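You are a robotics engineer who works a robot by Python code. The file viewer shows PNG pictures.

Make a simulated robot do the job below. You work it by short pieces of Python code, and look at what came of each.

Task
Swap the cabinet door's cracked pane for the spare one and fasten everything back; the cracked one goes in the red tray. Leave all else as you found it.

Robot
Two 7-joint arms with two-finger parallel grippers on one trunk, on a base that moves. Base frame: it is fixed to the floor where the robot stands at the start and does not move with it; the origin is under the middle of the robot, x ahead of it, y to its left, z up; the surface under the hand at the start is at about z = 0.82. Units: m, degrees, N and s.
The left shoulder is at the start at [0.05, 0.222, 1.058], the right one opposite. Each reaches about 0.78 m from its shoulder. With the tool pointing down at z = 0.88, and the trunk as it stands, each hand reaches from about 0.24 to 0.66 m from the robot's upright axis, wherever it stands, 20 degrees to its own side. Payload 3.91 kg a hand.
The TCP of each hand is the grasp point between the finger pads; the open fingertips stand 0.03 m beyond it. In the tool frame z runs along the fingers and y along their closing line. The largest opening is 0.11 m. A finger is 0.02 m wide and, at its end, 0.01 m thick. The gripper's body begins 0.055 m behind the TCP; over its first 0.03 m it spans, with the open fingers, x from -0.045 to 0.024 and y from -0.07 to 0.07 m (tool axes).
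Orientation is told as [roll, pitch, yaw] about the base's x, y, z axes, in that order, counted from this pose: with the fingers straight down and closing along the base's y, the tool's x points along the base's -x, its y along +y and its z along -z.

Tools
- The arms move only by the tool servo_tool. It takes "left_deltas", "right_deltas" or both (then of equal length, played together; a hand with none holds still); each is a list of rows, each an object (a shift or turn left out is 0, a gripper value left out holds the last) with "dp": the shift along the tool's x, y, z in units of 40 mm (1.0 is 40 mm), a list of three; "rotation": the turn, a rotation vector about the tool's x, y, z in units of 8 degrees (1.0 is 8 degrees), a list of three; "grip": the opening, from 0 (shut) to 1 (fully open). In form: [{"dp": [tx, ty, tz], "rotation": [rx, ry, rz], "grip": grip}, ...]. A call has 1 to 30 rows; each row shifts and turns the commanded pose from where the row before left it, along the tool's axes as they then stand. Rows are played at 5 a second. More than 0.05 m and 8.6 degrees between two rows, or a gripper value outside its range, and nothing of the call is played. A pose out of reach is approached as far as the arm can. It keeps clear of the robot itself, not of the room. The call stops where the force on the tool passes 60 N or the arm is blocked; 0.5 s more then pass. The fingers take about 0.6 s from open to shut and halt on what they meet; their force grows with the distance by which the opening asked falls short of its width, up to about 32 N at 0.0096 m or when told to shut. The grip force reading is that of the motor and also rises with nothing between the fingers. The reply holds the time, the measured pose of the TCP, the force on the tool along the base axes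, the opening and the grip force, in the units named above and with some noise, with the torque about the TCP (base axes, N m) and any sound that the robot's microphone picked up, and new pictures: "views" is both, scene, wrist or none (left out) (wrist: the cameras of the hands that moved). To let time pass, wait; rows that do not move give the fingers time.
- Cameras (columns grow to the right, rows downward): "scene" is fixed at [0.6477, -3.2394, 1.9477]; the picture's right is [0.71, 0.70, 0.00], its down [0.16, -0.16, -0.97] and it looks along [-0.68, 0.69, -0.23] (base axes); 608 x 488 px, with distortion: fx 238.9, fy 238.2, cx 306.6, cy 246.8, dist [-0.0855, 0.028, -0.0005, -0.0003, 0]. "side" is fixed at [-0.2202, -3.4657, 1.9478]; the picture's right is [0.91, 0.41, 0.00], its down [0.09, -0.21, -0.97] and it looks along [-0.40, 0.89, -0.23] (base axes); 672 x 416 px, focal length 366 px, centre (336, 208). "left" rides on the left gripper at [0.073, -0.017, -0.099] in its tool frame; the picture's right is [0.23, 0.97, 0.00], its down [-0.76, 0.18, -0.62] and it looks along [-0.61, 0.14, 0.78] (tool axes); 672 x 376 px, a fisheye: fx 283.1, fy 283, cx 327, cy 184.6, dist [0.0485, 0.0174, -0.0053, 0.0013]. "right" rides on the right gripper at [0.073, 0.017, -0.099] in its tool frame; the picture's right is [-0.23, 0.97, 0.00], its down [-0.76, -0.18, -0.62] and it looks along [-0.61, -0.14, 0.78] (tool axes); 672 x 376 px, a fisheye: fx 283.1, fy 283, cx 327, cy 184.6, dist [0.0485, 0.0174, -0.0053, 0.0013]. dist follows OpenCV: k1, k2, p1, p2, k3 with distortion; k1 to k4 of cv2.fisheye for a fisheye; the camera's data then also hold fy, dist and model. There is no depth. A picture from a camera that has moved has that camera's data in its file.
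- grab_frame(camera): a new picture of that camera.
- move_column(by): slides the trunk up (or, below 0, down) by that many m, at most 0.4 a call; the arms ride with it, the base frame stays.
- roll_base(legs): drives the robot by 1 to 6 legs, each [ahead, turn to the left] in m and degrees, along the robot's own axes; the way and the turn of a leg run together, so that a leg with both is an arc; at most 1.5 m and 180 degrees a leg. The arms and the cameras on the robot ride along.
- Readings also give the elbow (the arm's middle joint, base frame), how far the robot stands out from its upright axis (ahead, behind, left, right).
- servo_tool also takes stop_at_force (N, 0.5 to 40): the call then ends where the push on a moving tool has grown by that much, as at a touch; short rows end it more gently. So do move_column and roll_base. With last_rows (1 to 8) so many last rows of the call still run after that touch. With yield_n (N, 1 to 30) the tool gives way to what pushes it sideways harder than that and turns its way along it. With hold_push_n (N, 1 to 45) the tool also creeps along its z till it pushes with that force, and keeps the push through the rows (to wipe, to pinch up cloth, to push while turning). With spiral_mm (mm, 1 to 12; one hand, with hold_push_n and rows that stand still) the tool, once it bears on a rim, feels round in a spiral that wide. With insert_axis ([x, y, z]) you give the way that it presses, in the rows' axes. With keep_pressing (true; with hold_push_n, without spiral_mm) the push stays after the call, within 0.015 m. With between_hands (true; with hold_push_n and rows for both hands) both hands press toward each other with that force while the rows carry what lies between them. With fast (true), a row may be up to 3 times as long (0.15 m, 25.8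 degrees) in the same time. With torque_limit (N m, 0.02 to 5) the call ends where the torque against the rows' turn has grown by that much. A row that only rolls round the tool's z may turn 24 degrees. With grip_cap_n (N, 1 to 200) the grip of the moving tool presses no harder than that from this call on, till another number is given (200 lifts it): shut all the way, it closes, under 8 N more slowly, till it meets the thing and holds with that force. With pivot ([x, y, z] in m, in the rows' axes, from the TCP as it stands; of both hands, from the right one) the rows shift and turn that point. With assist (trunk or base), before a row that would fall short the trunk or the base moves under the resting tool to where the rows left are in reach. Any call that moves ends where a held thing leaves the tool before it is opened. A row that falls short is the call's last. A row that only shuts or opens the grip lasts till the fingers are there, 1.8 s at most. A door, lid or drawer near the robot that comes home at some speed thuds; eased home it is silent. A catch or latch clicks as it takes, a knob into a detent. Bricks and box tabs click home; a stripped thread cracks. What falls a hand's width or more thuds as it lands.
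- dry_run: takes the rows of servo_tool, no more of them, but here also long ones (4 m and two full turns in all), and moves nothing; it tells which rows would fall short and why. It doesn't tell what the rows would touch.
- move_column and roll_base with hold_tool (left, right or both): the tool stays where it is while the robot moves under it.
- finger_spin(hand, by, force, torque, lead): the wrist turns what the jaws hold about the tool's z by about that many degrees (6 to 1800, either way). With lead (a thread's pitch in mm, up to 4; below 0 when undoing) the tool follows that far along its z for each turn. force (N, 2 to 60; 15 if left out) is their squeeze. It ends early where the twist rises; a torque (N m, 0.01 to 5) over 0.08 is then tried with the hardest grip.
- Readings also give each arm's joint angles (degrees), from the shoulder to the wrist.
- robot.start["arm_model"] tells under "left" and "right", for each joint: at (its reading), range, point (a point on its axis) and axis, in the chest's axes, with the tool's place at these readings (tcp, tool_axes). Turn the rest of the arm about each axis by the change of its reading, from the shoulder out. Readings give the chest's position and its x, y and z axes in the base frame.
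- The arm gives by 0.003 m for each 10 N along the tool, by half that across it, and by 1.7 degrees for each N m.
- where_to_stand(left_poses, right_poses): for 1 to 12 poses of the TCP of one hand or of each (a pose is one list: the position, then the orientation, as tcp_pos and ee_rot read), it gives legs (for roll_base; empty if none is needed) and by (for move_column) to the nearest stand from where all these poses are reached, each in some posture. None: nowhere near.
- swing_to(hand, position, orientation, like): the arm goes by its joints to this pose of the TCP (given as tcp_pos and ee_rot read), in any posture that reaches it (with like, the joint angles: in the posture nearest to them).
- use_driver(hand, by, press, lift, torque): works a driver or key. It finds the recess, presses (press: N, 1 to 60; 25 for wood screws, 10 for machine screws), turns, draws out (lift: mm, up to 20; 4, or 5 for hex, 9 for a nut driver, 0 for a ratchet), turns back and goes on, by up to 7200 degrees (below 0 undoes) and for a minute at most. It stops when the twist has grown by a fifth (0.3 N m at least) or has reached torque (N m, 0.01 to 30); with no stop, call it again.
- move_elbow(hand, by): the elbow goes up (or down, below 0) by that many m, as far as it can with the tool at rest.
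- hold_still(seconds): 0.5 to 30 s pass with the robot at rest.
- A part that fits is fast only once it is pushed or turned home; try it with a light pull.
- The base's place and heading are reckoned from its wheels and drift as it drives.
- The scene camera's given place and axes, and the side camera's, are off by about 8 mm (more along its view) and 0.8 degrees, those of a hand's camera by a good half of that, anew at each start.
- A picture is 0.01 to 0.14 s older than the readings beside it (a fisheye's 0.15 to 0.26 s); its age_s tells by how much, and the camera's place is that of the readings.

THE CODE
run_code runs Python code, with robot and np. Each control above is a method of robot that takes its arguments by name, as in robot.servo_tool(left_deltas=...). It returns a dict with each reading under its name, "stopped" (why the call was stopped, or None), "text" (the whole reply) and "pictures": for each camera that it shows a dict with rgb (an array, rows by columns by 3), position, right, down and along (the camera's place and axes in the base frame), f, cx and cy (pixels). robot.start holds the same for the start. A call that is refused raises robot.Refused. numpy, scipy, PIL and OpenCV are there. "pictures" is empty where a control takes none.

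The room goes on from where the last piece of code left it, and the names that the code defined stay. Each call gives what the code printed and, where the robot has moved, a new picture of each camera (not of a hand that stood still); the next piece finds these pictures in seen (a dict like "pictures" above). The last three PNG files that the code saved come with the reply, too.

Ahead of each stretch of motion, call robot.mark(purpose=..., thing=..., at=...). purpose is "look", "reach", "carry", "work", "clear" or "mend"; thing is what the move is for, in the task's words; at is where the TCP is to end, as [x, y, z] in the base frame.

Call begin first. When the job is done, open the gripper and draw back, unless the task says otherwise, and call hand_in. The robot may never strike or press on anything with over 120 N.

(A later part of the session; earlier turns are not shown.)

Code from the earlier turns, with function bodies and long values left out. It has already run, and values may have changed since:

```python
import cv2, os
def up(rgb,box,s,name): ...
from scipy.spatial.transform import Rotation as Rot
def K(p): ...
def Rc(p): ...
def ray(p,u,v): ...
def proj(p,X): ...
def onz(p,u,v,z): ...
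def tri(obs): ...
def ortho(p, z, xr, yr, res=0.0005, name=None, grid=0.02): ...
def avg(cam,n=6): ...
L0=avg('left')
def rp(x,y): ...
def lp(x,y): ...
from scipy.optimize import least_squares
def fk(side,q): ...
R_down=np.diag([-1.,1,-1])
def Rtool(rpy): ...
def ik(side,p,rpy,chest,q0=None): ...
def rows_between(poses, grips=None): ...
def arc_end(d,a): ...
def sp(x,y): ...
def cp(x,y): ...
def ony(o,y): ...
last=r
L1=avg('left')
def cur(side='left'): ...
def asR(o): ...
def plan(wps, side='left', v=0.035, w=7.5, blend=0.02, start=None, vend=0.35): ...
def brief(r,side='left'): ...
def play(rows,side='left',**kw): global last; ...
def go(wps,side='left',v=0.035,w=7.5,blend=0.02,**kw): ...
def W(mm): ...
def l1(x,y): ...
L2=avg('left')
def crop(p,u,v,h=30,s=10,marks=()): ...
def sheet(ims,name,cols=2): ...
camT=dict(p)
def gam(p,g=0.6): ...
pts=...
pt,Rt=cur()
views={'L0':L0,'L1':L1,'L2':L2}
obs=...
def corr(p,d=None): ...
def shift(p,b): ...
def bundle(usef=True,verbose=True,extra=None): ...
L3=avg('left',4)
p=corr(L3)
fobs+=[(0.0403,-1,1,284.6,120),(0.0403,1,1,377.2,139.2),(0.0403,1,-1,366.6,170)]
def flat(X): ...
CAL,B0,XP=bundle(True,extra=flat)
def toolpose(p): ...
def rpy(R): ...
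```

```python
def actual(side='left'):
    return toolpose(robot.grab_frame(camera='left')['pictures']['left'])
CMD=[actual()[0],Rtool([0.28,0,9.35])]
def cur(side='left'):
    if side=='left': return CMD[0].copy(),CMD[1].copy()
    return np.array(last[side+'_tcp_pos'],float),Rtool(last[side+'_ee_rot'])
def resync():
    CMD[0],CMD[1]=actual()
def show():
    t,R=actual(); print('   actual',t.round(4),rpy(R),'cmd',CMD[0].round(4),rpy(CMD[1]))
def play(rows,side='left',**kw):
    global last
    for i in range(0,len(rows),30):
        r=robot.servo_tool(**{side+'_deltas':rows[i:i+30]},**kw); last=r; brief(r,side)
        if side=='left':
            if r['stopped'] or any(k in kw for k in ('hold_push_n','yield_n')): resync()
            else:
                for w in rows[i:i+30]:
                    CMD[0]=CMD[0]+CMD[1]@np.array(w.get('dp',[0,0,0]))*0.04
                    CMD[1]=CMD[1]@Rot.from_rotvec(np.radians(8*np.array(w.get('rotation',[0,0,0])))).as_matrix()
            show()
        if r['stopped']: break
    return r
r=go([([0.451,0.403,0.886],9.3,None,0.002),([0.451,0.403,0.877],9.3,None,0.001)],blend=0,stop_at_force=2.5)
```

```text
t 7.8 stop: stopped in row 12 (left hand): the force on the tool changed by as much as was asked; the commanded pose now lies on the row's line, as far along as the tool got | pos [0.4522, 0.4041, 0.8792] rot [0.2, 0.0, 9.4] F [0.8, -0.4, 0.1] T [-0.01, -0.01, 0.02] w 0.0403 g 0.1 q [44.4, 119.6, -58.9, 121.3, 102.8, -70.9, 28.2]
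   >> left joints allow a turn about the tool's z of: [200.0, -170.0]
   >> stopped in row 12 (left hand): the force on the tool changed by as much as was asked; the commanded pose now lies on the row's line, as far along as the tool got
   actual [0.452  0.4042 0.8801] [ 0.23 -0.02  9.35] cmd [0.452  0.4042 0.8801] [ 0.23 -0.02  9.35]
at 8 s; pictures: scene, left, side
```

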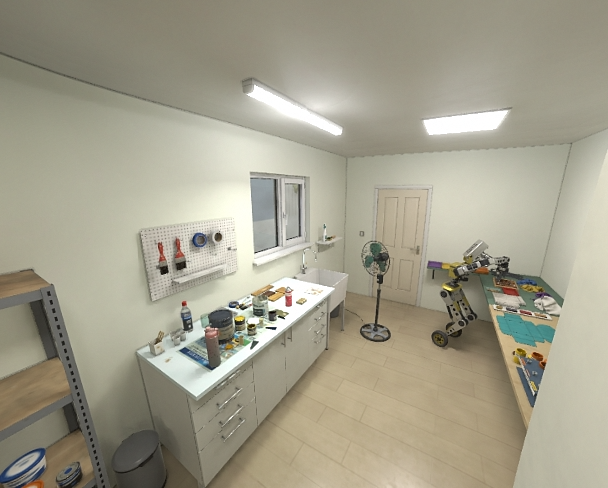

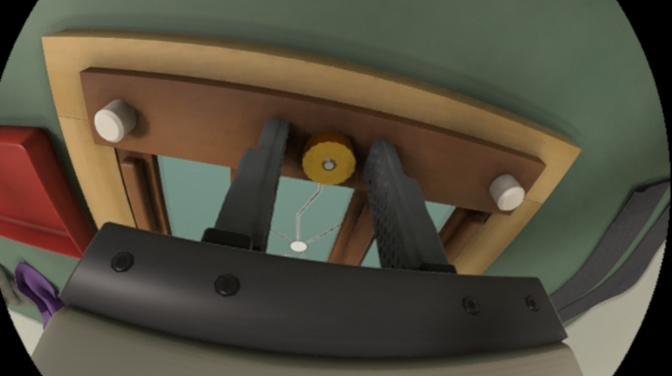

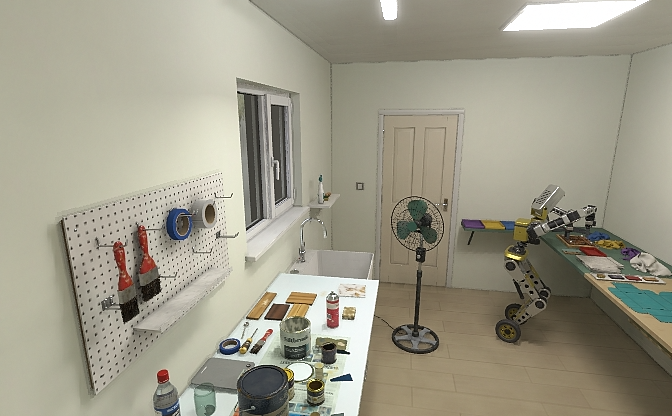

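```python
L4=avg('left',4); views['L4']=L4
def patch(p,X,h=0.007,res=0.00025):
    a=np.arange(-h,h+1e-9,res); G=np.stack([X[0]-np.repeat(a[:,None],len(a),1),X[1]-np.repeat(a[None],len(a),0),np.full((len(a),len(a)),X[2])],-1)
    uv=proj(p,G).astype(np.float32); return cv2.remap(p['rgb'],uv[...,0],uv[...,1],cv2.INTER_CUBIC)
def track(ref,uvref,z,p,h=0.006,m=0.004,res=0.00025,guess=None):
    Xr=onz(ref,*uvref,z); Xg=Xr if guess is None else np.array([guess[0],guess[1],z])
    a=patch(ref,Xr,h,res); b=patch(p,Xg,h+m,res)
    c=cv2.matchTemplate(b,a,cv2.TM_CCOEFF_NORMED); i,j=np.unravel_index(c.argmax(),c.shape)
    def sub(v,k): return k+(0.5*(v[k-1]-v[k+1])/(v[k-1]-2*v[k]+v[k+1]) if 0<k<len(v)-1 else 0)
    di=sub(c[:,j],i)-(c.shape[0]-1)/2; dj=sub(c[i],j)-(c.shape[1]-1)/2
    X=Xg-[di*res,dj*res,0]; return proj(p,X),c.max(),X
obs['L4']={}
for n in obs['L3']:
    uv,sc,X=track(corr(L3),obs['L3'][n],XP[n][2],corr(L4),h=0.009 if n in('knob1','knob2','chip') else 0.006); print(n,uv.round(1),round(sc,3),(X-XP[n]).round(4)); obs['L4'][n]=tuple(uv)
def flat(X): return [(X['dc1'][2]-X['dc2'][2])/0.0005,(X['bc1'][2]-X['bc2'][2])/0.0005,(X['knob1'][2]-X['knob2'][2])/0.0005,(X['bc1'][2]-0.850)/0.0005]
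CAL,B0,XP=bundle(True,extra=flat)
bundle(False,extra=flat)
for v in obs: 
    p=corr(views[v]); p=shift(p,B0) if v=='L0' else p
    print(v,{n:(proj(p,XP[n])-uv).round(1).tolist() for n,uv in obs[v].items()})
up(L4['rgb'],(250,100,420,220),7,'b.png')
```

```text
nut1 [328.7 163.4] 0.983 [0.0009 0.0015 0.    ]
knob1 [107.5 126.3] 0.996 [0.0007 0.0014 0.    ]
knob2 [510.9 198.3] 0.979 [0.0007 0.002  0.    ]
chip [298.2 245.9] 0.994 [0.0012 0.0018 0.    ]
dc1 [40.8 36.5] 0.997 [0.0009 0.0018 0.    ]
dc2 [581.2 150. ] 0.994 [0.001  0.0025 0.    ]
bc1 [79.  71.7] 0.997 [0.0007 0.0016 0.    ]
bc2 [546.1 165. ] 0.998 [0.0006 0.0023 0.    ]
cost 48.4146215342522 n 142 cam dt(tool) mm [-1.5 -1.3  7.6] rot deg [-0.25  0.43  0.47] sd [0.3 0.6 0.6] [0.14 0.12 0.1 ] base [-0.0019  0.0004 -0.0054] fing [0.0315 0.0098 0.0026]
bc1 [0.4518 0.2661 0.8503] [0.6 0.4 0.5]
bc2 [0.4074 0.5332 0.8505] [0.6 0.9 0.7]
chip [0.5487 0.4193 0.8345] [0.9 0.5 1. ]
dc1 [0.4414 0.2289 0.8415] [0.6 0.4 0.7]
dc2 [0.3859 0.5657 0.8415] [0.6 1.  0.7]
knob1 [0.469  0.2943 0.8642] [0.6 0.3 0.6]
knob2 [0.4326 0.5112 0.8642] [0.6 0.8 0.7]
nut1 [0.4508 0.4033 0.8647] [0.6 0.3 0.9]
cost 21.14913092235815 n 122 cam dt(tool) mm [1.4 0.5 8.3] rot deg [-0.14  0.41  0.38] sd [2.  1.6 0.9] [0.16 0.2  0.23] base [-0.0014  0.0005 -0.0058] fing [0.03 0.01 0.  ]
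bc1 [0.4485 0.2678 0.8502] [1.8 2.2 0.5]
bc2 [0.4039 0.5334 0.8504] [2.2 2.3 0.7]
chip [0.5447 0.4204 0.8342] [2.3 2.6 1. ]
dc1 [0.4382 0.2306 0.8414] [1.8 2.2 0.7]
dc2 [0.3825 0.5658 0.8414] [2.2 2.3 0.8]
knob1 [0.4656 0.2959 0.864 ] [1.9 2.2 0.7]
knob2 [0.429  0.5117 0.8639] [2.2 2.3 0.8]
nut1 [0.4473 0.4044 0.8644] [2.  2.2 0.9]
L0 {'nut1': [0.1, -0.0], 'knob1': [0.1, 0.0], 'chip': [0.1, -0.3], 'dc1': [0.2, -0.1], 'dc2': [-0.0, 0.3], 'bc1': [-0.5, -0.3]}
L1 {'nut1': [0.4, 0.1], 'knob1': [0.4, 0.5], 'knob2': [0.4, 0.3], 'chip': [0.3, 0.3], 'dc1': [0.5, 0.5], 'dc2': [0.6, 0.4], 'bc1': [0.8, 0.4], 'bc2': [0.5, 0.2]}
L2 {'nut1': [0.3, 0.8], 'knob1': [0.2, 0.1], 'knob2': [0.3, 0.7], 'chip': [0.2, 0.5], 'dc1': [0.0, 0.4], 'dc2': [0.3, 1.1], 'bc1': [0.0, 0.2], 'bc2': [0.6, 0.9]}
L3 {'nut1': [0.6, 0.1], 'knob1': [1.1, 0.3], 'knob2': [0.3, -0.1], 'chip': [0.5, 0.2], 'dc1': [1.1, 0.4], 'dc2': [-0.0, -0.2], 'bc1': [1.2, 0.4], 'bc2': [-0.0, -0.0]}
L4 {'nut1': [-1.5, -1.7], 'knob1': [-1.5, -1.3], 'knob2': [-1.0, -1.4], 'chip': [-1.1, -1.1], 'dc1': [-1.4, -1.3], 'dc2': [-0.7, -1.7], 'bc1': [-1.3, -1.2], 'bc2': [-1.0, -1.5]}
at 8 s; pictures: b.png
```

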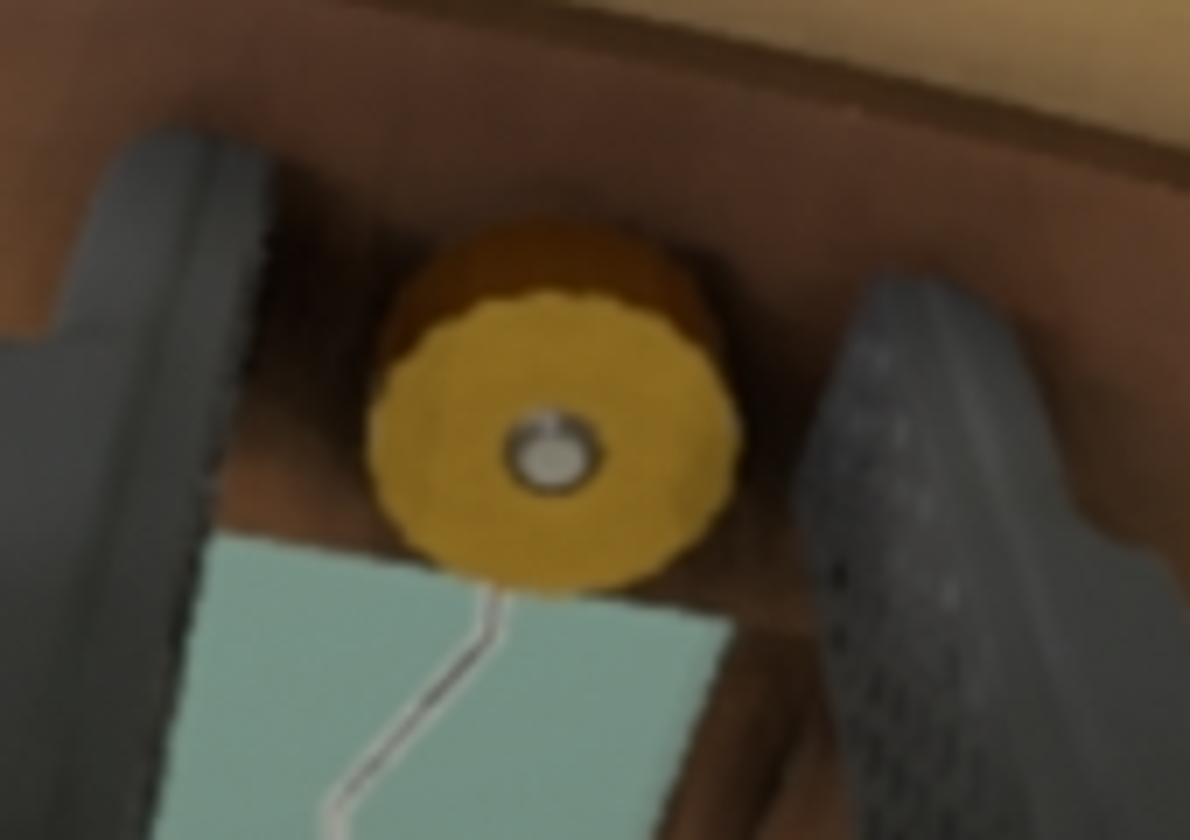

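```python
def bundle(usef=True,verbose=True,extra=None):
    global DV
    names=sorted({n for o in obs.values() for n in o}); vn=list(obs)
    x0=np.r_[np.zeros(9),0.03,0.01,0.0,np.zeros(6*len(vn)),np.ravel([pts[n] for n in names])]
    def unpack(x): return x[:6],x[6:9],x[9:12],x[12:12+6*len(vn)].reshape(-1,6),dict(zip(names,x[12+6*len(vn):].reshape(-1,3)))
    def f(x):
        d,b,fg,dv,X=unpack(x); e=[]
        for k,vv in enumerate(vn):
            p=corr(corr(views[vv],dv[k]),d)
            if vv=='L0': p=shift(p,b)
            ns=list(obs[vv]); e+=list(((proj(p,np.array([X[n] for n in ns]))-np.array([obs[vv][n] for n in ns]))/0.35).ravel())
        if usef:
            c=corr(camT,d)
            for w,s,sx,u,v in fobs: e+=list((proj(c,[sx*fg[1],s*(w/2+fg[2]),fg[0]])-[u,v])/0.8)
        e+=list(d[:3]/0.004)+list(d[3:]/0.006)+list(b/[0.003,0.003,0.006])+list((fg-[0.03,0.01,0])/[0.001,0.001,0.002])+list((dv/([0.0008]*3+[0.001]*3)).ravel())
        if extra: e+=list(extra(X))
        return np.array(e)
    s=least_squares(f,x0,x_scale=0.001); d,b,fg,dv,X=unpack(s.x); DV=dict(zip(vn,dv))
    sd=np.sqrt(np.diag(np.linalg.inv(s.jac.T@s.jac)))
    if verbose:
        print('cost',s.cost,'n',len(s.fun),'cam dt(tool) mm',(Rc(camT)@d[:3]*1000).round(1),'rot deg',np.degrees(d[3:]).round(2),'sd',(sd[:3]*1000).round(1),np.degrees(sd[3:6]).round(2),'base',b.round(4),'fing',fg.round(4))
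        SD=dict(zip(names,sd[12+6*len(vn):].reshape(-1,3)))
        for n in names: print(n,X[n].round(4),(SD[n]*1000).round(1))
    return d,b,X
CAL,B0,XP=bundle(True,extra=flat)
for v in obs:
    t,R=toolpose(corr(views[v],DV[v])); print(v,t.round(4),rpy(R),toolpose(views[v])[0].round(4))
c=corr(camT); print('nut in tool',onz(c,328.7,163.4,0.0156).round(4))
print([ (proj(c,[sx*0.0098,s*(w/2+0.0026),0.0305])-[u,v]).round(1).tolist() for w,s,sx,u,v in fobs])
```

```text
cost 28.0785655664483 n 142 cam dt(tool) mm [-1.9 -1.1  6.9] rot deg [-0.14  0.39  0.42] sd [0.4 0.7 0.8] [0.19 0.15 0.14] base [-0.0019  0.0005 -0.0055] fing [0.0307 0.0097 0.0025]
bc1 [0.4521 0.2659 0.8503] [0.7 0.6 0.5]
bc2 [0.4075 0.5334 0.8504] [0.8 1.1 0.7]
chip [0.5491 0.4195 0.8341] [1.1 0.7 1. ]
dc1 [0.4417 0.2285 0.8414] [0.8 0.7 0.7]
dc2 [0.386  0.5658 0.8414] [0.9 1.3 0.8]
knob1 [0.4694 0.2941 0.8641] [0.7 0.5 0.6]
knob2 [0.4328 0.5115 0.864 ] [0.8 1.  0.7]
nut1 [0.4511 0.4034 0.8645] [0.7 0.5 0.9]
L0 [0.3041 0.3261 1.0371] [0.01 0.01 0.09] [0.3043 0.326  1.0369]
L1 [0.4791 0.2345 1.0374] [  0.    -0.   -13.04] [0.4786 0.2343 1.0371]
L2 [0.4521 0.4042 0.9451] [-0.29 -0.04  8.71] [0.4519 0.4038 0.9449]
L3 [0.4519 0.404  0.8891] [ 0.33 -0.07  9.32] [0.4519 0.4036 0.8898]
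L4 [0.4515 0.4031 0.8794] [ 0.17 -0.    9.35] [0.452  0.4042 0.8801]
nut in tool [-0.0001  0.0003  0.0156]
[[-0.2, -0.1], [-0.3, 0.4], [0.8, -0.1], [0.1, 0.2], [-2.0, -0.2], [1.8, 0.5], [1.5, 0.5], [1.3, 0.6], [-0.7, -0.2], [-1.8, -0.1]]
at 8 s; pictures: none, as the robot has not moved
```

```python
CMD[0]=toolpose(corr(L4,DV['L4']))[0]; CMD[1]=Rtool([0.2,0,9.35])
robot.mark(purpose='work',thing="unscrew the near thumb nut",at=[0.4513,0.4034,0.882])
r=go([([0.4513,0.4034,0.8817],9.3,W(33))])
r=robot.finger_spin(hand='left',by=-360,force=25,torque=0.6,lead=-1.0); last=r; brief(r); show()
L5=avg('left',4); up(L5['rgb'],(250,100,420,220),7,'b.png')
```

```text
t 8.6 stop: None | pos [0.4505, 0.4044, 0.8804] rot [-0.1, -0.3, 9.4] F [0.3, -0.3, 0.3] T [0.02, 0.03, 0.0] w 0.0333 g 0.1 q [44.9, 120.2, -59.2, 121.4, 103.4, -70.6, 27.5]
   >> left joints allow a turn about the tool's z of: [200.0, -170.0]
   actual [0.4489 0.4036 0.8825] [-0.2  -0.28  9.35] cmd [0.4513 0.4034 0.8817] [0.  0.  9.3]
t 40.0 stop: None | pos [0.4523, 0.4046, 0.8828] rot [-0.4, 0.3, 9.2] F [0.1, 1.0, 0.5] T [0.03, 0.03, -0.03] w 0.0369 g 0.1 q [40.1, 120.9, -56.1, 120.5, 105.5, -69.1, 26.5]
   >> left_mean force: [0.07, 0.11, 0.04]
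   >> right_mean force: [-0.1, 0.31, 0.08]
   >> fingers rolled: -360.0
   >> strokes: 4
   actual [0.4521 0.4041 0.8824] [-0.25  0.33  9.26] cmd [0.4513 0.4034 0.8817] [0.  0.  9.3]
at 40 s; pictures: scene, left, side, b.png
```

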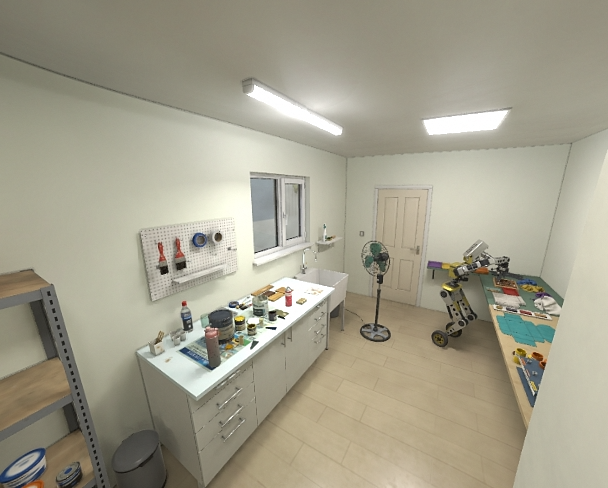

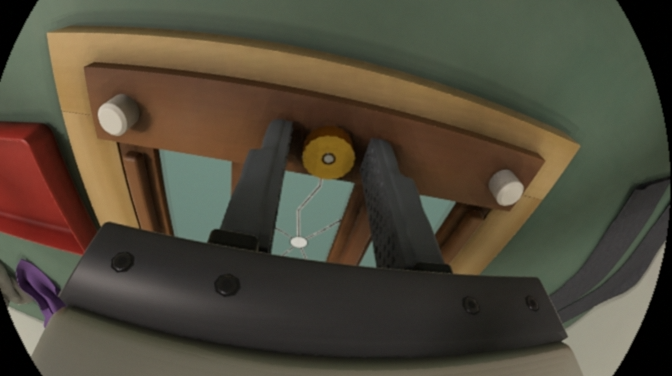

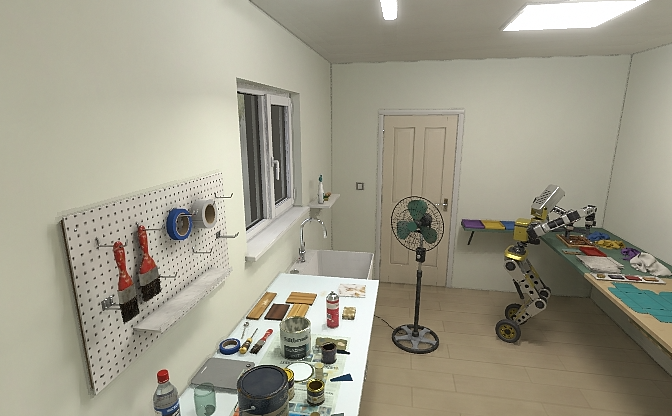

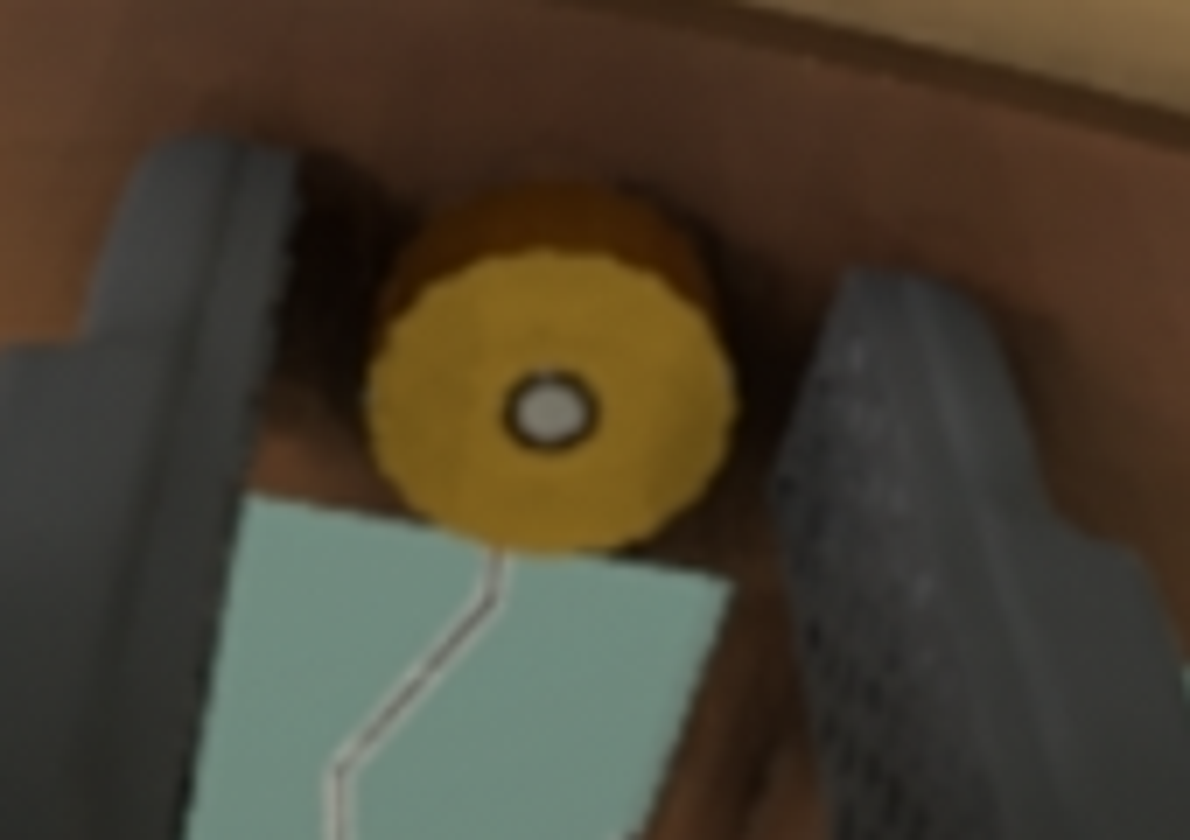

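```python
from scipy.ndimage import map_coordinates
REF={n:(corr(corr(L3,DV['L3'])),obs['L3'][n]) for n in obs['L3']}
def valid(p,uv):
    u,v=uv; return 5<u<667 and 5<v<250 and np.hypot(u-327,v-184.6)<335
def locate(p,names=('dc1','dc2','bc1','bc2','chip'),verbose=True,minsc=0.93):
    pc=corr(p); U=[];X=[];ok=[]
    for n in names:
        if not valid(p,proj(pc,XP[n])): continue
        uv,sc,Xn=track(REF[n][0],REF[n][1],XP[n][2],pc,h=0.009 if n.startswith(('knob','chip','hinge')) else 0.006)
        if sc>minsc: U.append(uv);X.append(XP[n]);ok.append((n,round(sc,2)))
    if not U: print('no landmarks'); return p
    U=np.array(U);X=np.array(X)
    s=least_squares(lambda d:np.r_[((proj(corr(corr(p,d)),X)-U)/0.35).ravel(),d/([0.001]*3+[0.001]*3)],np.zeros(6),x_scale=0.001)
    q=corr(p,s.x)
    if verbose: t,R=toolpose(q); print('located',t.round(4),rpy(R),'reported',toolpose(p)[0].round(4),'cmd',CMD[0].round(4),'cost',round(s.cost,1),ok)
    return q
def circle_fit(pc,X,r,chan,dr=0.002,angs=np.arange(0,360,6),sign=-1,free_z=False):
    img=chan(pc['rgb'].astype(float)); E=[]
    for a in np.radians(angs):
        rr=np.linspace(r-dr,r+dr,41); Pp=np.array(X)+rr[:,None]*[np.cos(a),np.sin(a),0]; uv=proj(pc,Pp)
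        vals=map_coordinates(img,[uv[:,1],uv[:,0]],order=3); g=sign*np.gradient(vals); k=g.argmax()
        w=np.clip(g-0.5*g[k],0,None)*(abs(np.arange(41)-k)<8); E.append((w[:,None]*Pp).sum(0)/(w.sum()+1e-9))
    E=np.array(E)
    s=least_squares(lambda c:np.hypot(E[:,0]-c[0],E[:,1]-c[1])-c[2],[X[0],X[1],r],loss='soft_l1',f_scale=0.0002)
    return s.x,np.median(abs(s.fun))
yel=lambda a:a[...,1]-a[...,2]
blu=lambda a:a[...,2]
for p in (L3,L4,L5):
    pc=corr(locate(p))
    print('nut',*[np.round(x,5) for x in circle_fit(pc,XP['nut1'],0.0125,yel)],'stud',*[np.round(x,5) for x in circle_fit(pc,XP['nut1']+[0.0008,0.0003,0],0.0022,blu,dr=0.001)])
```

```text
located [0.4519 0.404  0.8891] [ 0.32 -0.07  9.31] reported [0.4519 0.4036 0.8898] cmd [0.4513 0.4034 0.8817] cost 1.1 [('dc1', np.float32(1.0)), ('dc2', np.float32(1.0)), ('bc1', np.float32(1.0)), ('bc2', np.float32(1.0)), ('chip', np.float32(1.0))]
nut [0.45145 0.40361 0.01207] 7e-05 stud [0.45206 0.4039  0.00213] 6e-05
located [0.4515 0.403  0.8794] [ 0.19 -0.01  9.36] reported [0.452  0.4042 0.8801] cmd [0.4513 0.4034 0.8817] cost 2.1 [('dc1', np.float32(1.0)), ('dc2', np.float32(0.99)), ('bc1', np.float32(1.0)), ('bc2', np.float32(1.0)), ('chip', np.float32(0.99))]
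nut [0.45144 0.40334 0.01208] 7e-05 stud [0.45215 0.40358 0.00204] 9e-05
located [0.453  0.4041 0.8827] [-0.26  0.32  9.25] reported [0.4521 0.4041 0.8824] cmd [0.4513 0.4034 0.8817] cost 1.1 [('dc1', np.float32(1.0)), ('dc2', np.float32(1.0)), ('bc1', np.float32(1.0)), ('bc2', np.float32(1.0)), ('chip', np.float32(0.99))]
nut [0.452   0.40373 0.01217] 9e-05 stud [0.45218 0.40382 0.00218] 4e-05
at 40 s; pictures: none, as the robot has not moved
```

```python
r=robot.finger_spin(hand='left',by=-1800,force=15,lead=-1.0); last=r; brief(r); show()
L6=avg('left',4); up(L6['rgb'],(250,100,420,220),7,'b.png'); q=locate(L6)
```

```text
t 110.2 stop: None | pos [0.4532, 0.4049, 0.8851] rot [0.2, 0.3, 159.4] F [-0.1, 0.0, 0.5] T [0.0, 0.01, 0.0] w 0.0361 g 0.1 q [19.0, 131.4, -48.4, 120.8, 117.9, -53.7, 169.8]
   >> left_mean force: [0.02, -0.02, 0.0]
   >> right_mean force: [0.17, 0.07, -0.31]
   >> fingers rolled: -1050.0
   >> strokes: 7
   actual [0.4514 0.4042 0.8861] [1.2000e-01 1.5000e-01 1.5953e+02] cmd [0.4513 0.4034 0.8817] [0.  0.  9.3]
located [0.4494 0.4047 0.8867] [1.1000e-01 1.4000e-01 1.5954e+02] reported [0.4514 0.4042 0.8861] cmd [0.4513 0.4034 0.8817] cost 12.0 [('dc1', np.float32(0.98)), ('bc1', np.float32(0.93))]
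at 110 s; pictures: scene, left, side, b.png
```

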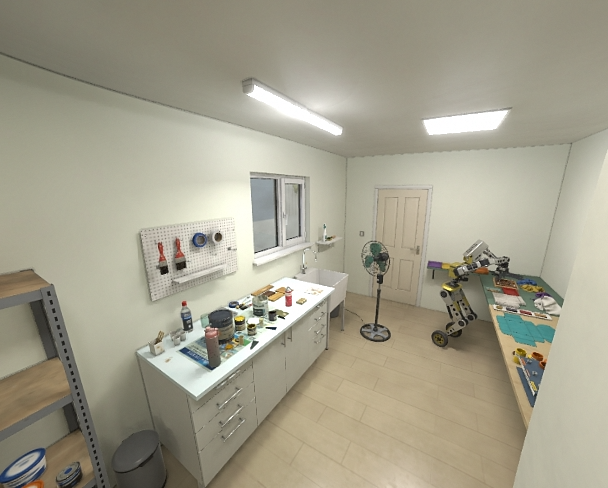

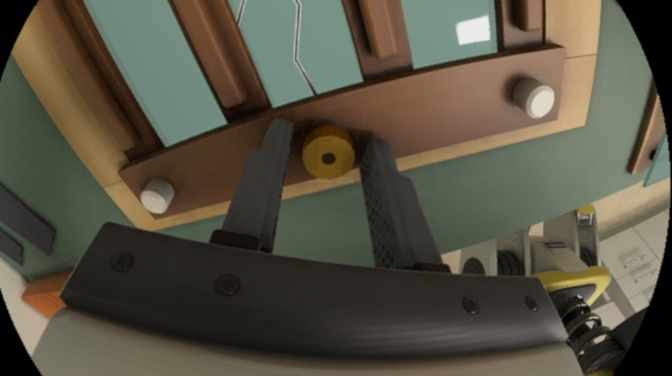

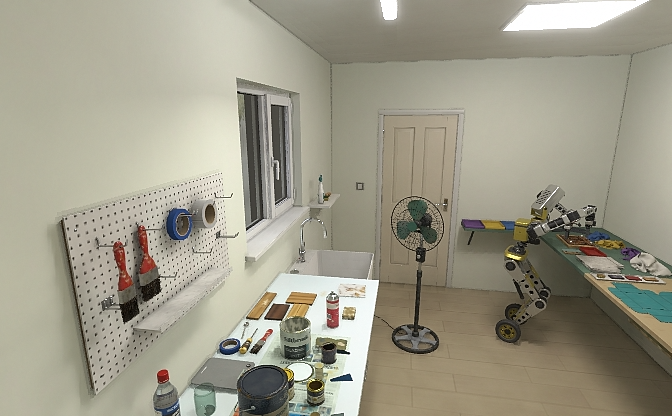

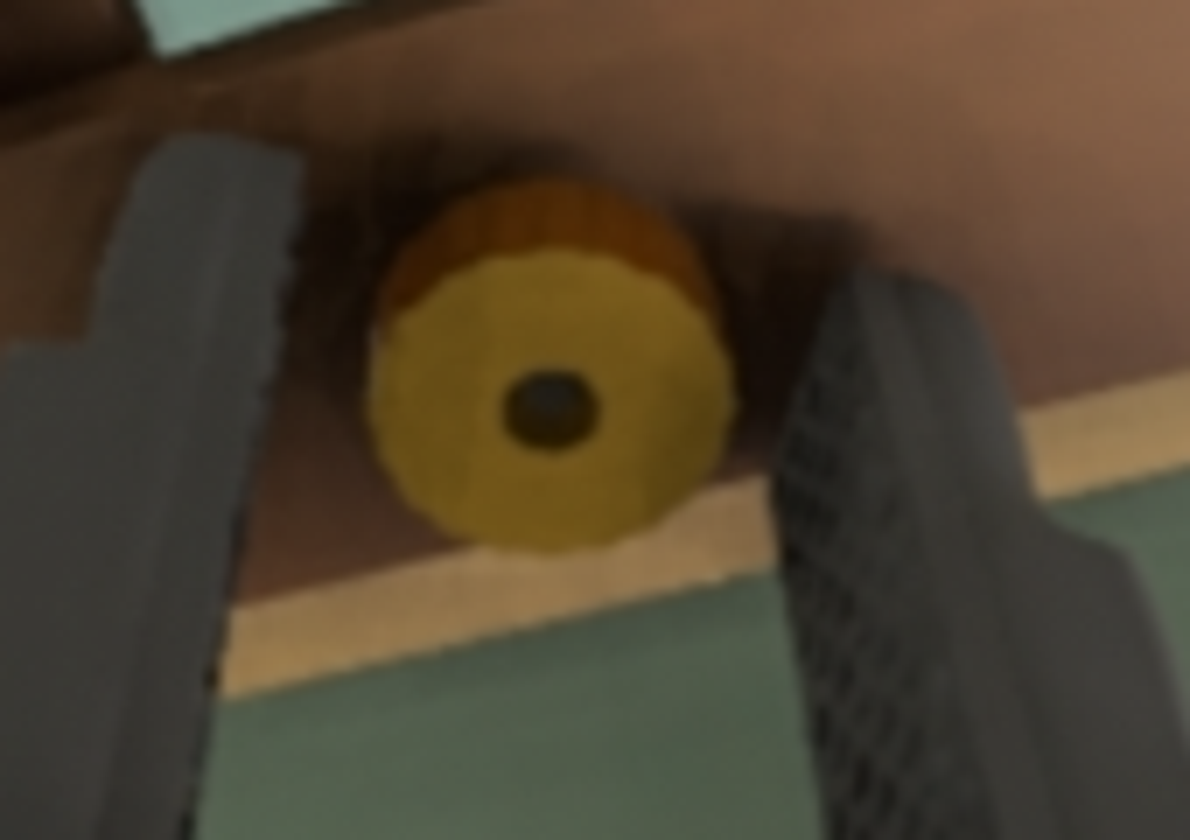

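```python
print(r['text'])
views['L6']=L6; p=corr(L6)
pts['dc1']=XP['dc1'];
sheet([crop(gam(L6,0.8),*proj(p,XP[n]),20,8,[proj(p,XP[n])]) for n in ('knob1','knob2','dc1','dc2','bc1','bc2')],'a.png',3)
ortho(p,0.838,(0.37,0.58),(0.22,0.58),res=0.0003,name='b.png',grid=0.01)
```

```text
time: 110.2
left_tcp_pos: [0.4532, 0.4049, 0.8851]
left_ee_rot: [0.2, 0.3, 159.4]
left_contact_force: [-0.1, 0.0, 0.5]
left_mean force: [0.02, -0.02, 0.0]
left_torque: [0.0, 0.01, 0.0]
left_gripper_width: 0.0361
left_grasp_force: 0.1
left_joint angles: [19.0, 131.4, -48.4, 120.8, 117.9, -53.7, 169.8]
left_elbow: [0.2148, 0.4314, 1.2389]
right_tcp_pos: [0.5124, -0.0438, 1.0547]
right_ee_rot: [0.0, 0.0, -13.2]
right_contact_force: [0.6, -0.3, -0.3]
right_mean force: [0.17, 0.07, -0.31]
right_torque: [-0.01, -0.02, -0.01]
right_gripper_width: 0.1101
right_grasp_force: 0.0
right_joint angles: [124.8, 1.1, -98.9, 75.9, -54.5, 91.5, -107.6]
right_elbow: [0.3513, -0.2796, 1.2229]
trunk travel left (down, up): [-0.3, 0.183]
robot x, y, heading: [0.1111, -0.0128, -12.9]
stands out: [0.444, 0.293, 0.543, 0.293]
chest position: [0.1095, -0.0116, 1.0581]
chest axes: [[0.9736, -0.2281, 0.0], [0.2281, 0.9736, 0.0], [0.0, 0.0, 1.0]]
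fingers rolled: -1050.0
strokes: 7
at 110 s; pictures: a.png, b.png
```

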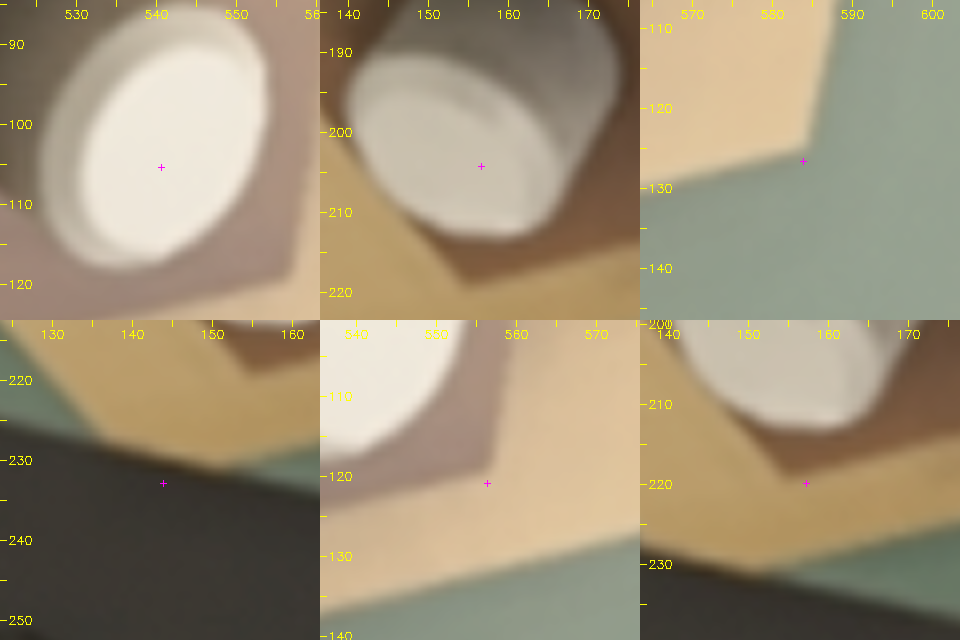

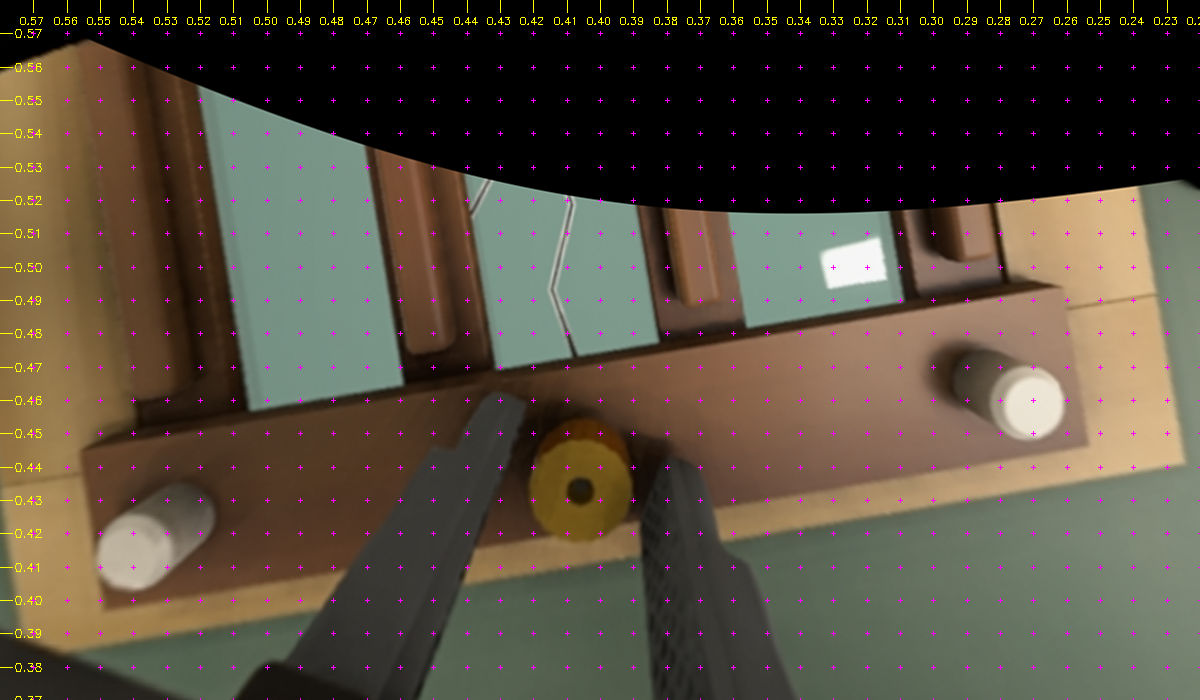

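```python
obs['L6']={'knob1':(541,102.4),'knob2':(153.5,202),'dc1':(584.3,124.8),'bc1':(557,119),'bc2':(154.8,219.5)}
CAL,B0,XP=bundle(True,extra=flat)
for v in obs:
    t,R=toolpose(corr(views[v],DV[v])); print(v,t.round(4),rpy(R),toolpose(views[v])[0].round(4))
REF={n:(corr(corr(L3,DV['L3'])),obs['L3'][n]) for n in obs['L3']}
pc=corr(corr(L6,DV['L6']))
print({n:(proj(pc,XP[n])-uv).round(1).tolist() for n,uv in obs['L6'].items()})
for z in (0.0035,0.004,0.0045): print(circle_fit(pc,XP['nut1']+[0,0,z],0.012,yel))
r=robot.finger_spin(hand='left',by=-1800,force=15,lead=-1.0); last=r; brief(r); show()
L7=avg('left',4); up(L7['rgb'],(250,100,420,220),7,'b.png')
```

```text
cost 30.73616973227287 n 158 cam dt(tool) mm [-2.5 -1.1  7.1] rot deg [-0.09  0.43  0.48] sd [0.3 0.6 0.8] [0.15 0.12 0.13] base [-0.0017  0.0003 -0.0051] fing [0.0302 0.0096 0.0023]
bc1 [0.4526 0.2662 0.8502] [0.5 0.5 0.5]
bc2 [0.4081 0.5338 0.8504] [0.6 0.8 0.6]
chip [0.5498 0.4198 0.8337] [0.9 0.6 0.9]
dc1 [0.4422 0.2287 0.8412] [0.6 0.6 0.6]
dc2 [0.3866 0.5666 0.8412] [0.7 1.  0.7]
knob1 [0.47   0.2943 0.8637] [0.5 0.5 0.5]
knob2 [0.4337 0.5126 0.8632] [0.6 0.7 0.6]
nut1 [0.4518 0.4037 0.8642] [0.5 0.5 0.8]
L0 [0.3041 0.3261 1.0373] [0.02 0.   0.09] [0.3043 0.326  1.0369]
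L1 [0.4794 0.2345 1.0374] [  0.    -0.   -13.05] [0.4786 0.2343 1.0371]
L2 [0.4522 0.4043 0.9453] [-0.28 -0.05  8.71] [0.4519 0.4038 0.9449]
L3 [0.452  0.4041 0.8892] [ 0.33 -0.07  9.32] [0.4519 0.4036 0.8898]
L4 [0.4516 0.4032 0.8795] [ 0.17 -0.    9.35] [0.452  0.4042 0.8801]
L6 [0.4507 0.404  0.8857] [1.2000e-01 1.5000e-01 1.5954e+02] [0.4514 0.4042 0.8861]
{'knob1': [0.0, -0.0], 'knob2': [-0.0, 0.2], 'dc1': [0.0, 0.0], 'bc1': [-0.1, -0.0], 'bc2': [0.1, -0.2]}
(array([0.45173384, 0.40371165, 0.01202133]), np.float64(0.00012038936461293993))
(array([0.45207192, 0.40367432, 0.0119509 ]), np.float64(0.00012702921576989226))
(array([0.45241619, 0.40362146, 0.01189281]), np.float64(0.0001012439490883114))
t 125.7 stop: it has come off its thread and is still held | pos [0.4532, 0.4047, 0.8903] rot [0.2, 0.4, 159.5] F [0.3, 0.0, -0.7] T [-0.01, 0.02, 0.02] w 0.0231 g 14.8 q [19.6, 131.8, -48.1, 120.7, 118.6, -54.5, 169.4]
   >> fingers rolled: -180.0
   >> strokes: 2
   >> stopped: it has come off its thread and is still held
   actual [0.4505 0.4041 0.8905] [  0.26   0.29 159.67] cmd [0.4513 0.4034 0.8817] [0.  0.  9.3]
at 126 s; pictures: scene, left, side, b.png
```

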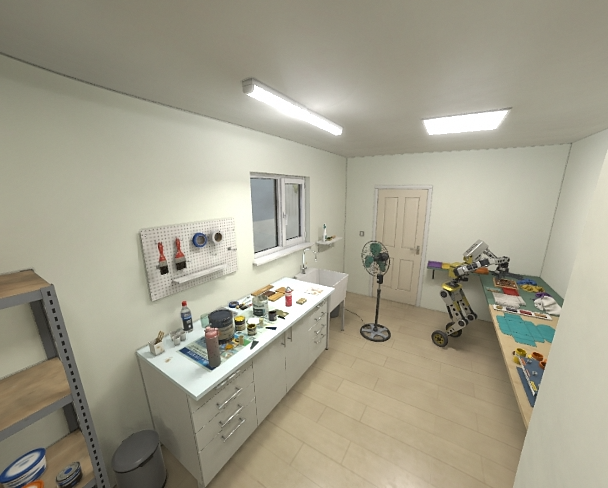

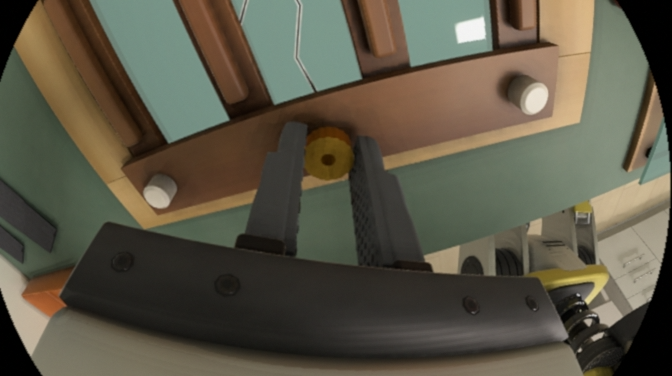

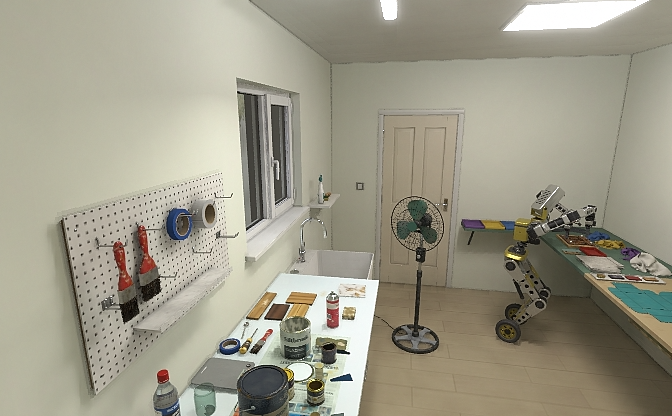

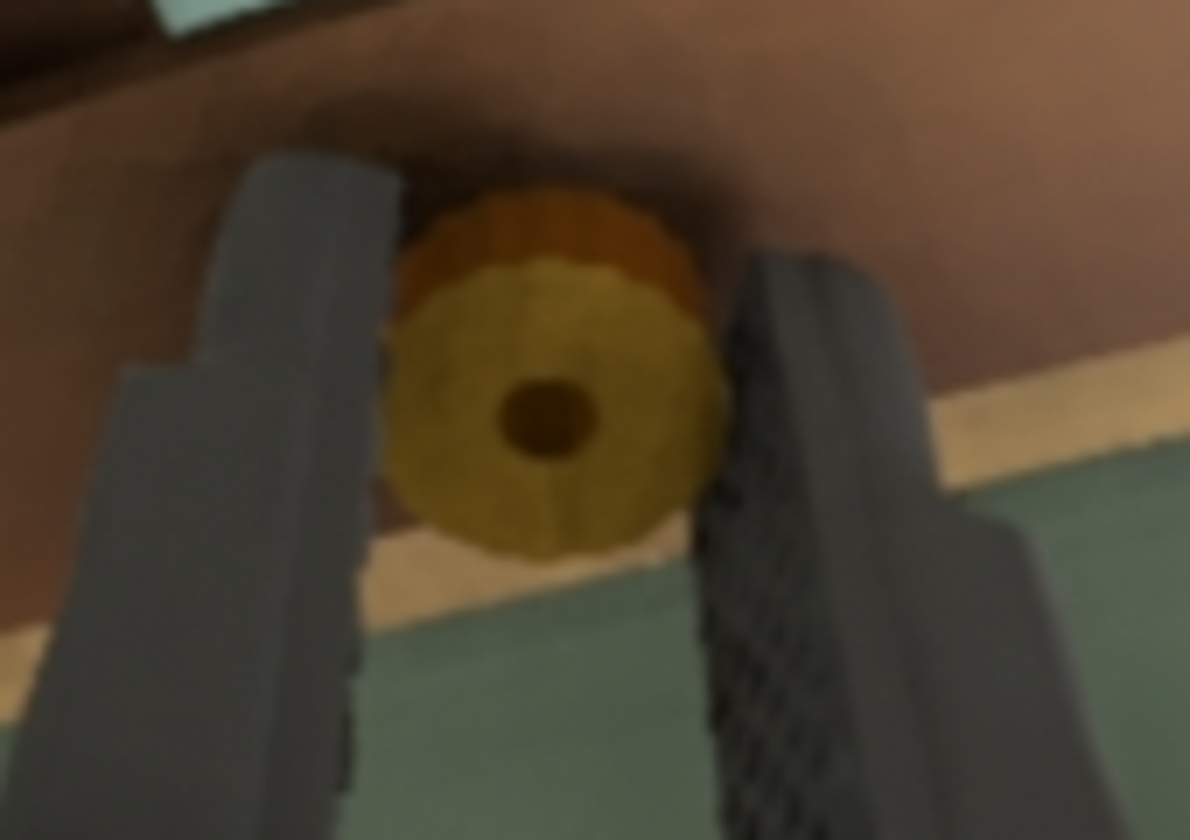

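```python
S1=XP['nut1'][:2].copy(); eu=(XP['dc2']-XP['dc1'])[:2]; eu/=np.linalg.norm(eu); ev=np.array([eu[1],-eu[0]]); YAW=np.degrees(np.arctan2(ev[1],ev[0])); print(S1,YAW)
def D(u,v,z): return np.r_[S1+u*eu+v*ev,z]
def uv_(X): d=np.array(X[:2])-S1; return np.array([d@eu,d@ev]).round(4)
CMD[0]=np.array([0.4513,0.4038,0.8903]); CMD[1]=Rtool([0.2,0.3,159.5])
N1=D(0.16,-0.138,0); print(N1)
wps=[([0.4513,0.4038,0.905],[0.2,0.3,159.5],None,0.01),([0.4513,0.4038,0.925],155),([N1[0],N1[1],0.915],97),([N1[0],N1[1],0.860],90,None,0.02)]
rows=plan(wps); print(len(rows),robot.dry_run(left_deltas=rows)['text'])
robot.mark(purpose='carry',thing="the near thumb nut",at=[N1[0],N1[1],0.852])
r=play(rows)
L8=avg('left',3)
```

```text
[0.45177538 0.40371937] 9.358078338861143
[0.28959531 0.53915063 0.        ]
14 every row is in reach
t 128.9 stop: None | pos [0.2912, 0.5386, 0.8601] rot [0.3, -0.1, 90.0] F [0.0, -0.8, -0.2] T [0.01, 0.0, -0.01] w 0.0226 g 30.9 q [70.3, 144.5, -91.3, 113.0, 100.1, -72.3, 69.9]
   >> left joints allow a turn about the tool's z of: [240.0, -140.0]
   actual [0.2911 0.5391 0.8612] [ 0.16  0.1  89.95] cmd [0.2896 0.5392 0.86  ] [ 0.  0. 90.]
at 129 s; pictures: scene, left, side
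```

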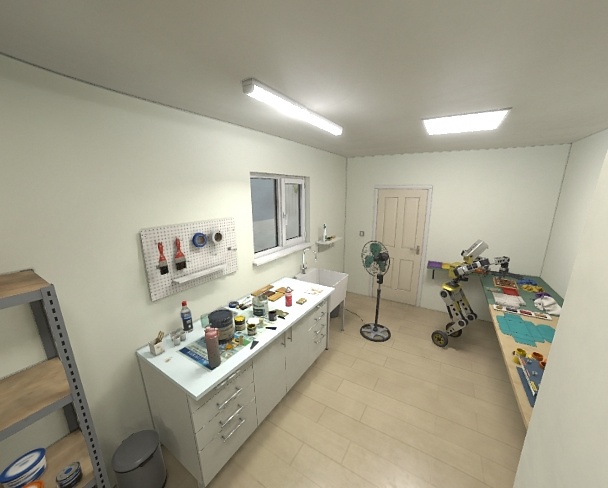

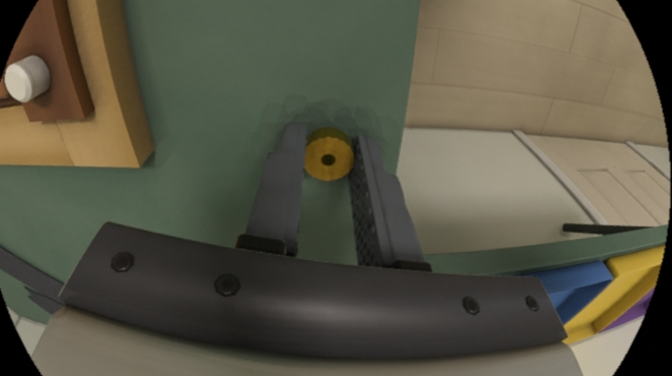

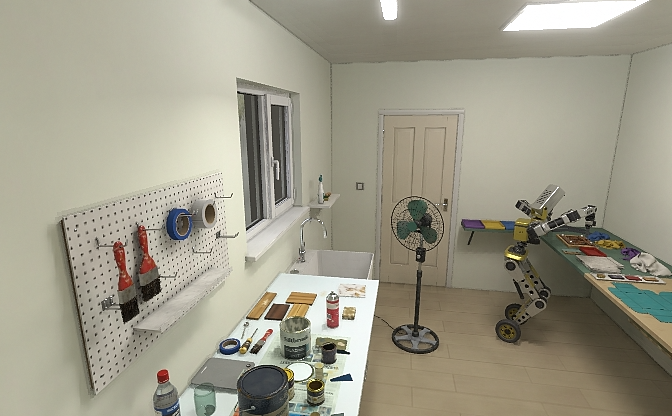

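```python
def down_to(z,step=0.002,f=2.5,**kw):
    p,R=cur(); n=max(1,int(np.ceil((p[2]-z)/step))); d=R.T@np.array([0,0,-(p[2]-z)/n])/0.04
    c0=[CMD[0].copy(),CMD[1].copy()]
    r=play([{'dp':d.tolist()} for _ in range(n)],stop_at_force=f,**kw)
    if r['stopped']:
        CMD[0]=np.array([c0[0][0],c0[0][1],0.5*(CMD[0][2]+r['left_tcp_pos'][2])]); CMD[1]=c0[1]
    return r
r=down_to(0.844)
pc=corr(corr(L1,DV['L1'])); n2=onz(pc,*l1(590,650)[1:],0.8642); print(n2,uv_(n2))
print([ (uv_(onz(pc,*l1(*q)[1:],z))) for q,z in [((261,690),0.8637),((861,602),0.8637),((176,622),0.850),((908,527),0.850),((180,728),0.85),((83,760),0.8412),((925,630),0.8412)]])
print('table z from door corner', [ (z,onz(corr(L8),140,167,z).round(4)) for z in (0.818,0.82,0.822)], onz(corr(L8),155,149,0.82).round(4),onz(corr(L8),140,167,0.8412).round(4))
```

```text
t 130.7 stop: stopped in row 7 (left hand): the force on the tool changed by as much as was asked; the commanded pose now lies on the row's line, as far along as the tool got | pos [0.2912, 0.5408, 0.8519] rot [0.2, -0.1, 90.1] F [-0.2, -0.1, 0.4] T [0.0, -0.04, 0.04] w 0.0226 g 31.2 q [70.6, 144.0, -92.9, 112.9, 99.3, -71.0, 70.1]
   >> left joints allow a turn about the tool's z of: [240.0, -140.0]
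   >> stopped in row 7 (left hand): the force on the tool changed by as much as was asked; the commanded pose now lies on the row's line, as far along as the tool got
   actual [0.29   0.5391 0.8537] [1.700e-01 7.000e-02 9.004e+01] cmd [0.29   0.5391 0.8537] [1.700e-01 7.000e-02 9.004e+01]
[0.61600638 0.43140638 0.8642    ] [0.0006 0.1665]
[array([-0.1111,  0.164 ]), array([0.1104, 0.164 ]), array([-0.135 ,  0.1434]), array([0.1353, 0.1445]), array([-0.1363,  0.1883]), array([-0.1705,  0.2056]), array([0.1745, 0.2041])]
table z from door corner [(0.818, array([0.4058, 0.5851, 0.818 ])), (0.82, array([0.4044, 0.5834, 0.82  ])), (0.822, array([0.4029, 0.5816, 0.822 ]))] [0.3908 0.5672 0.82  ] [0.3892 0.5651 0.8412]
at 131 s; pictures: scene, left, side
```

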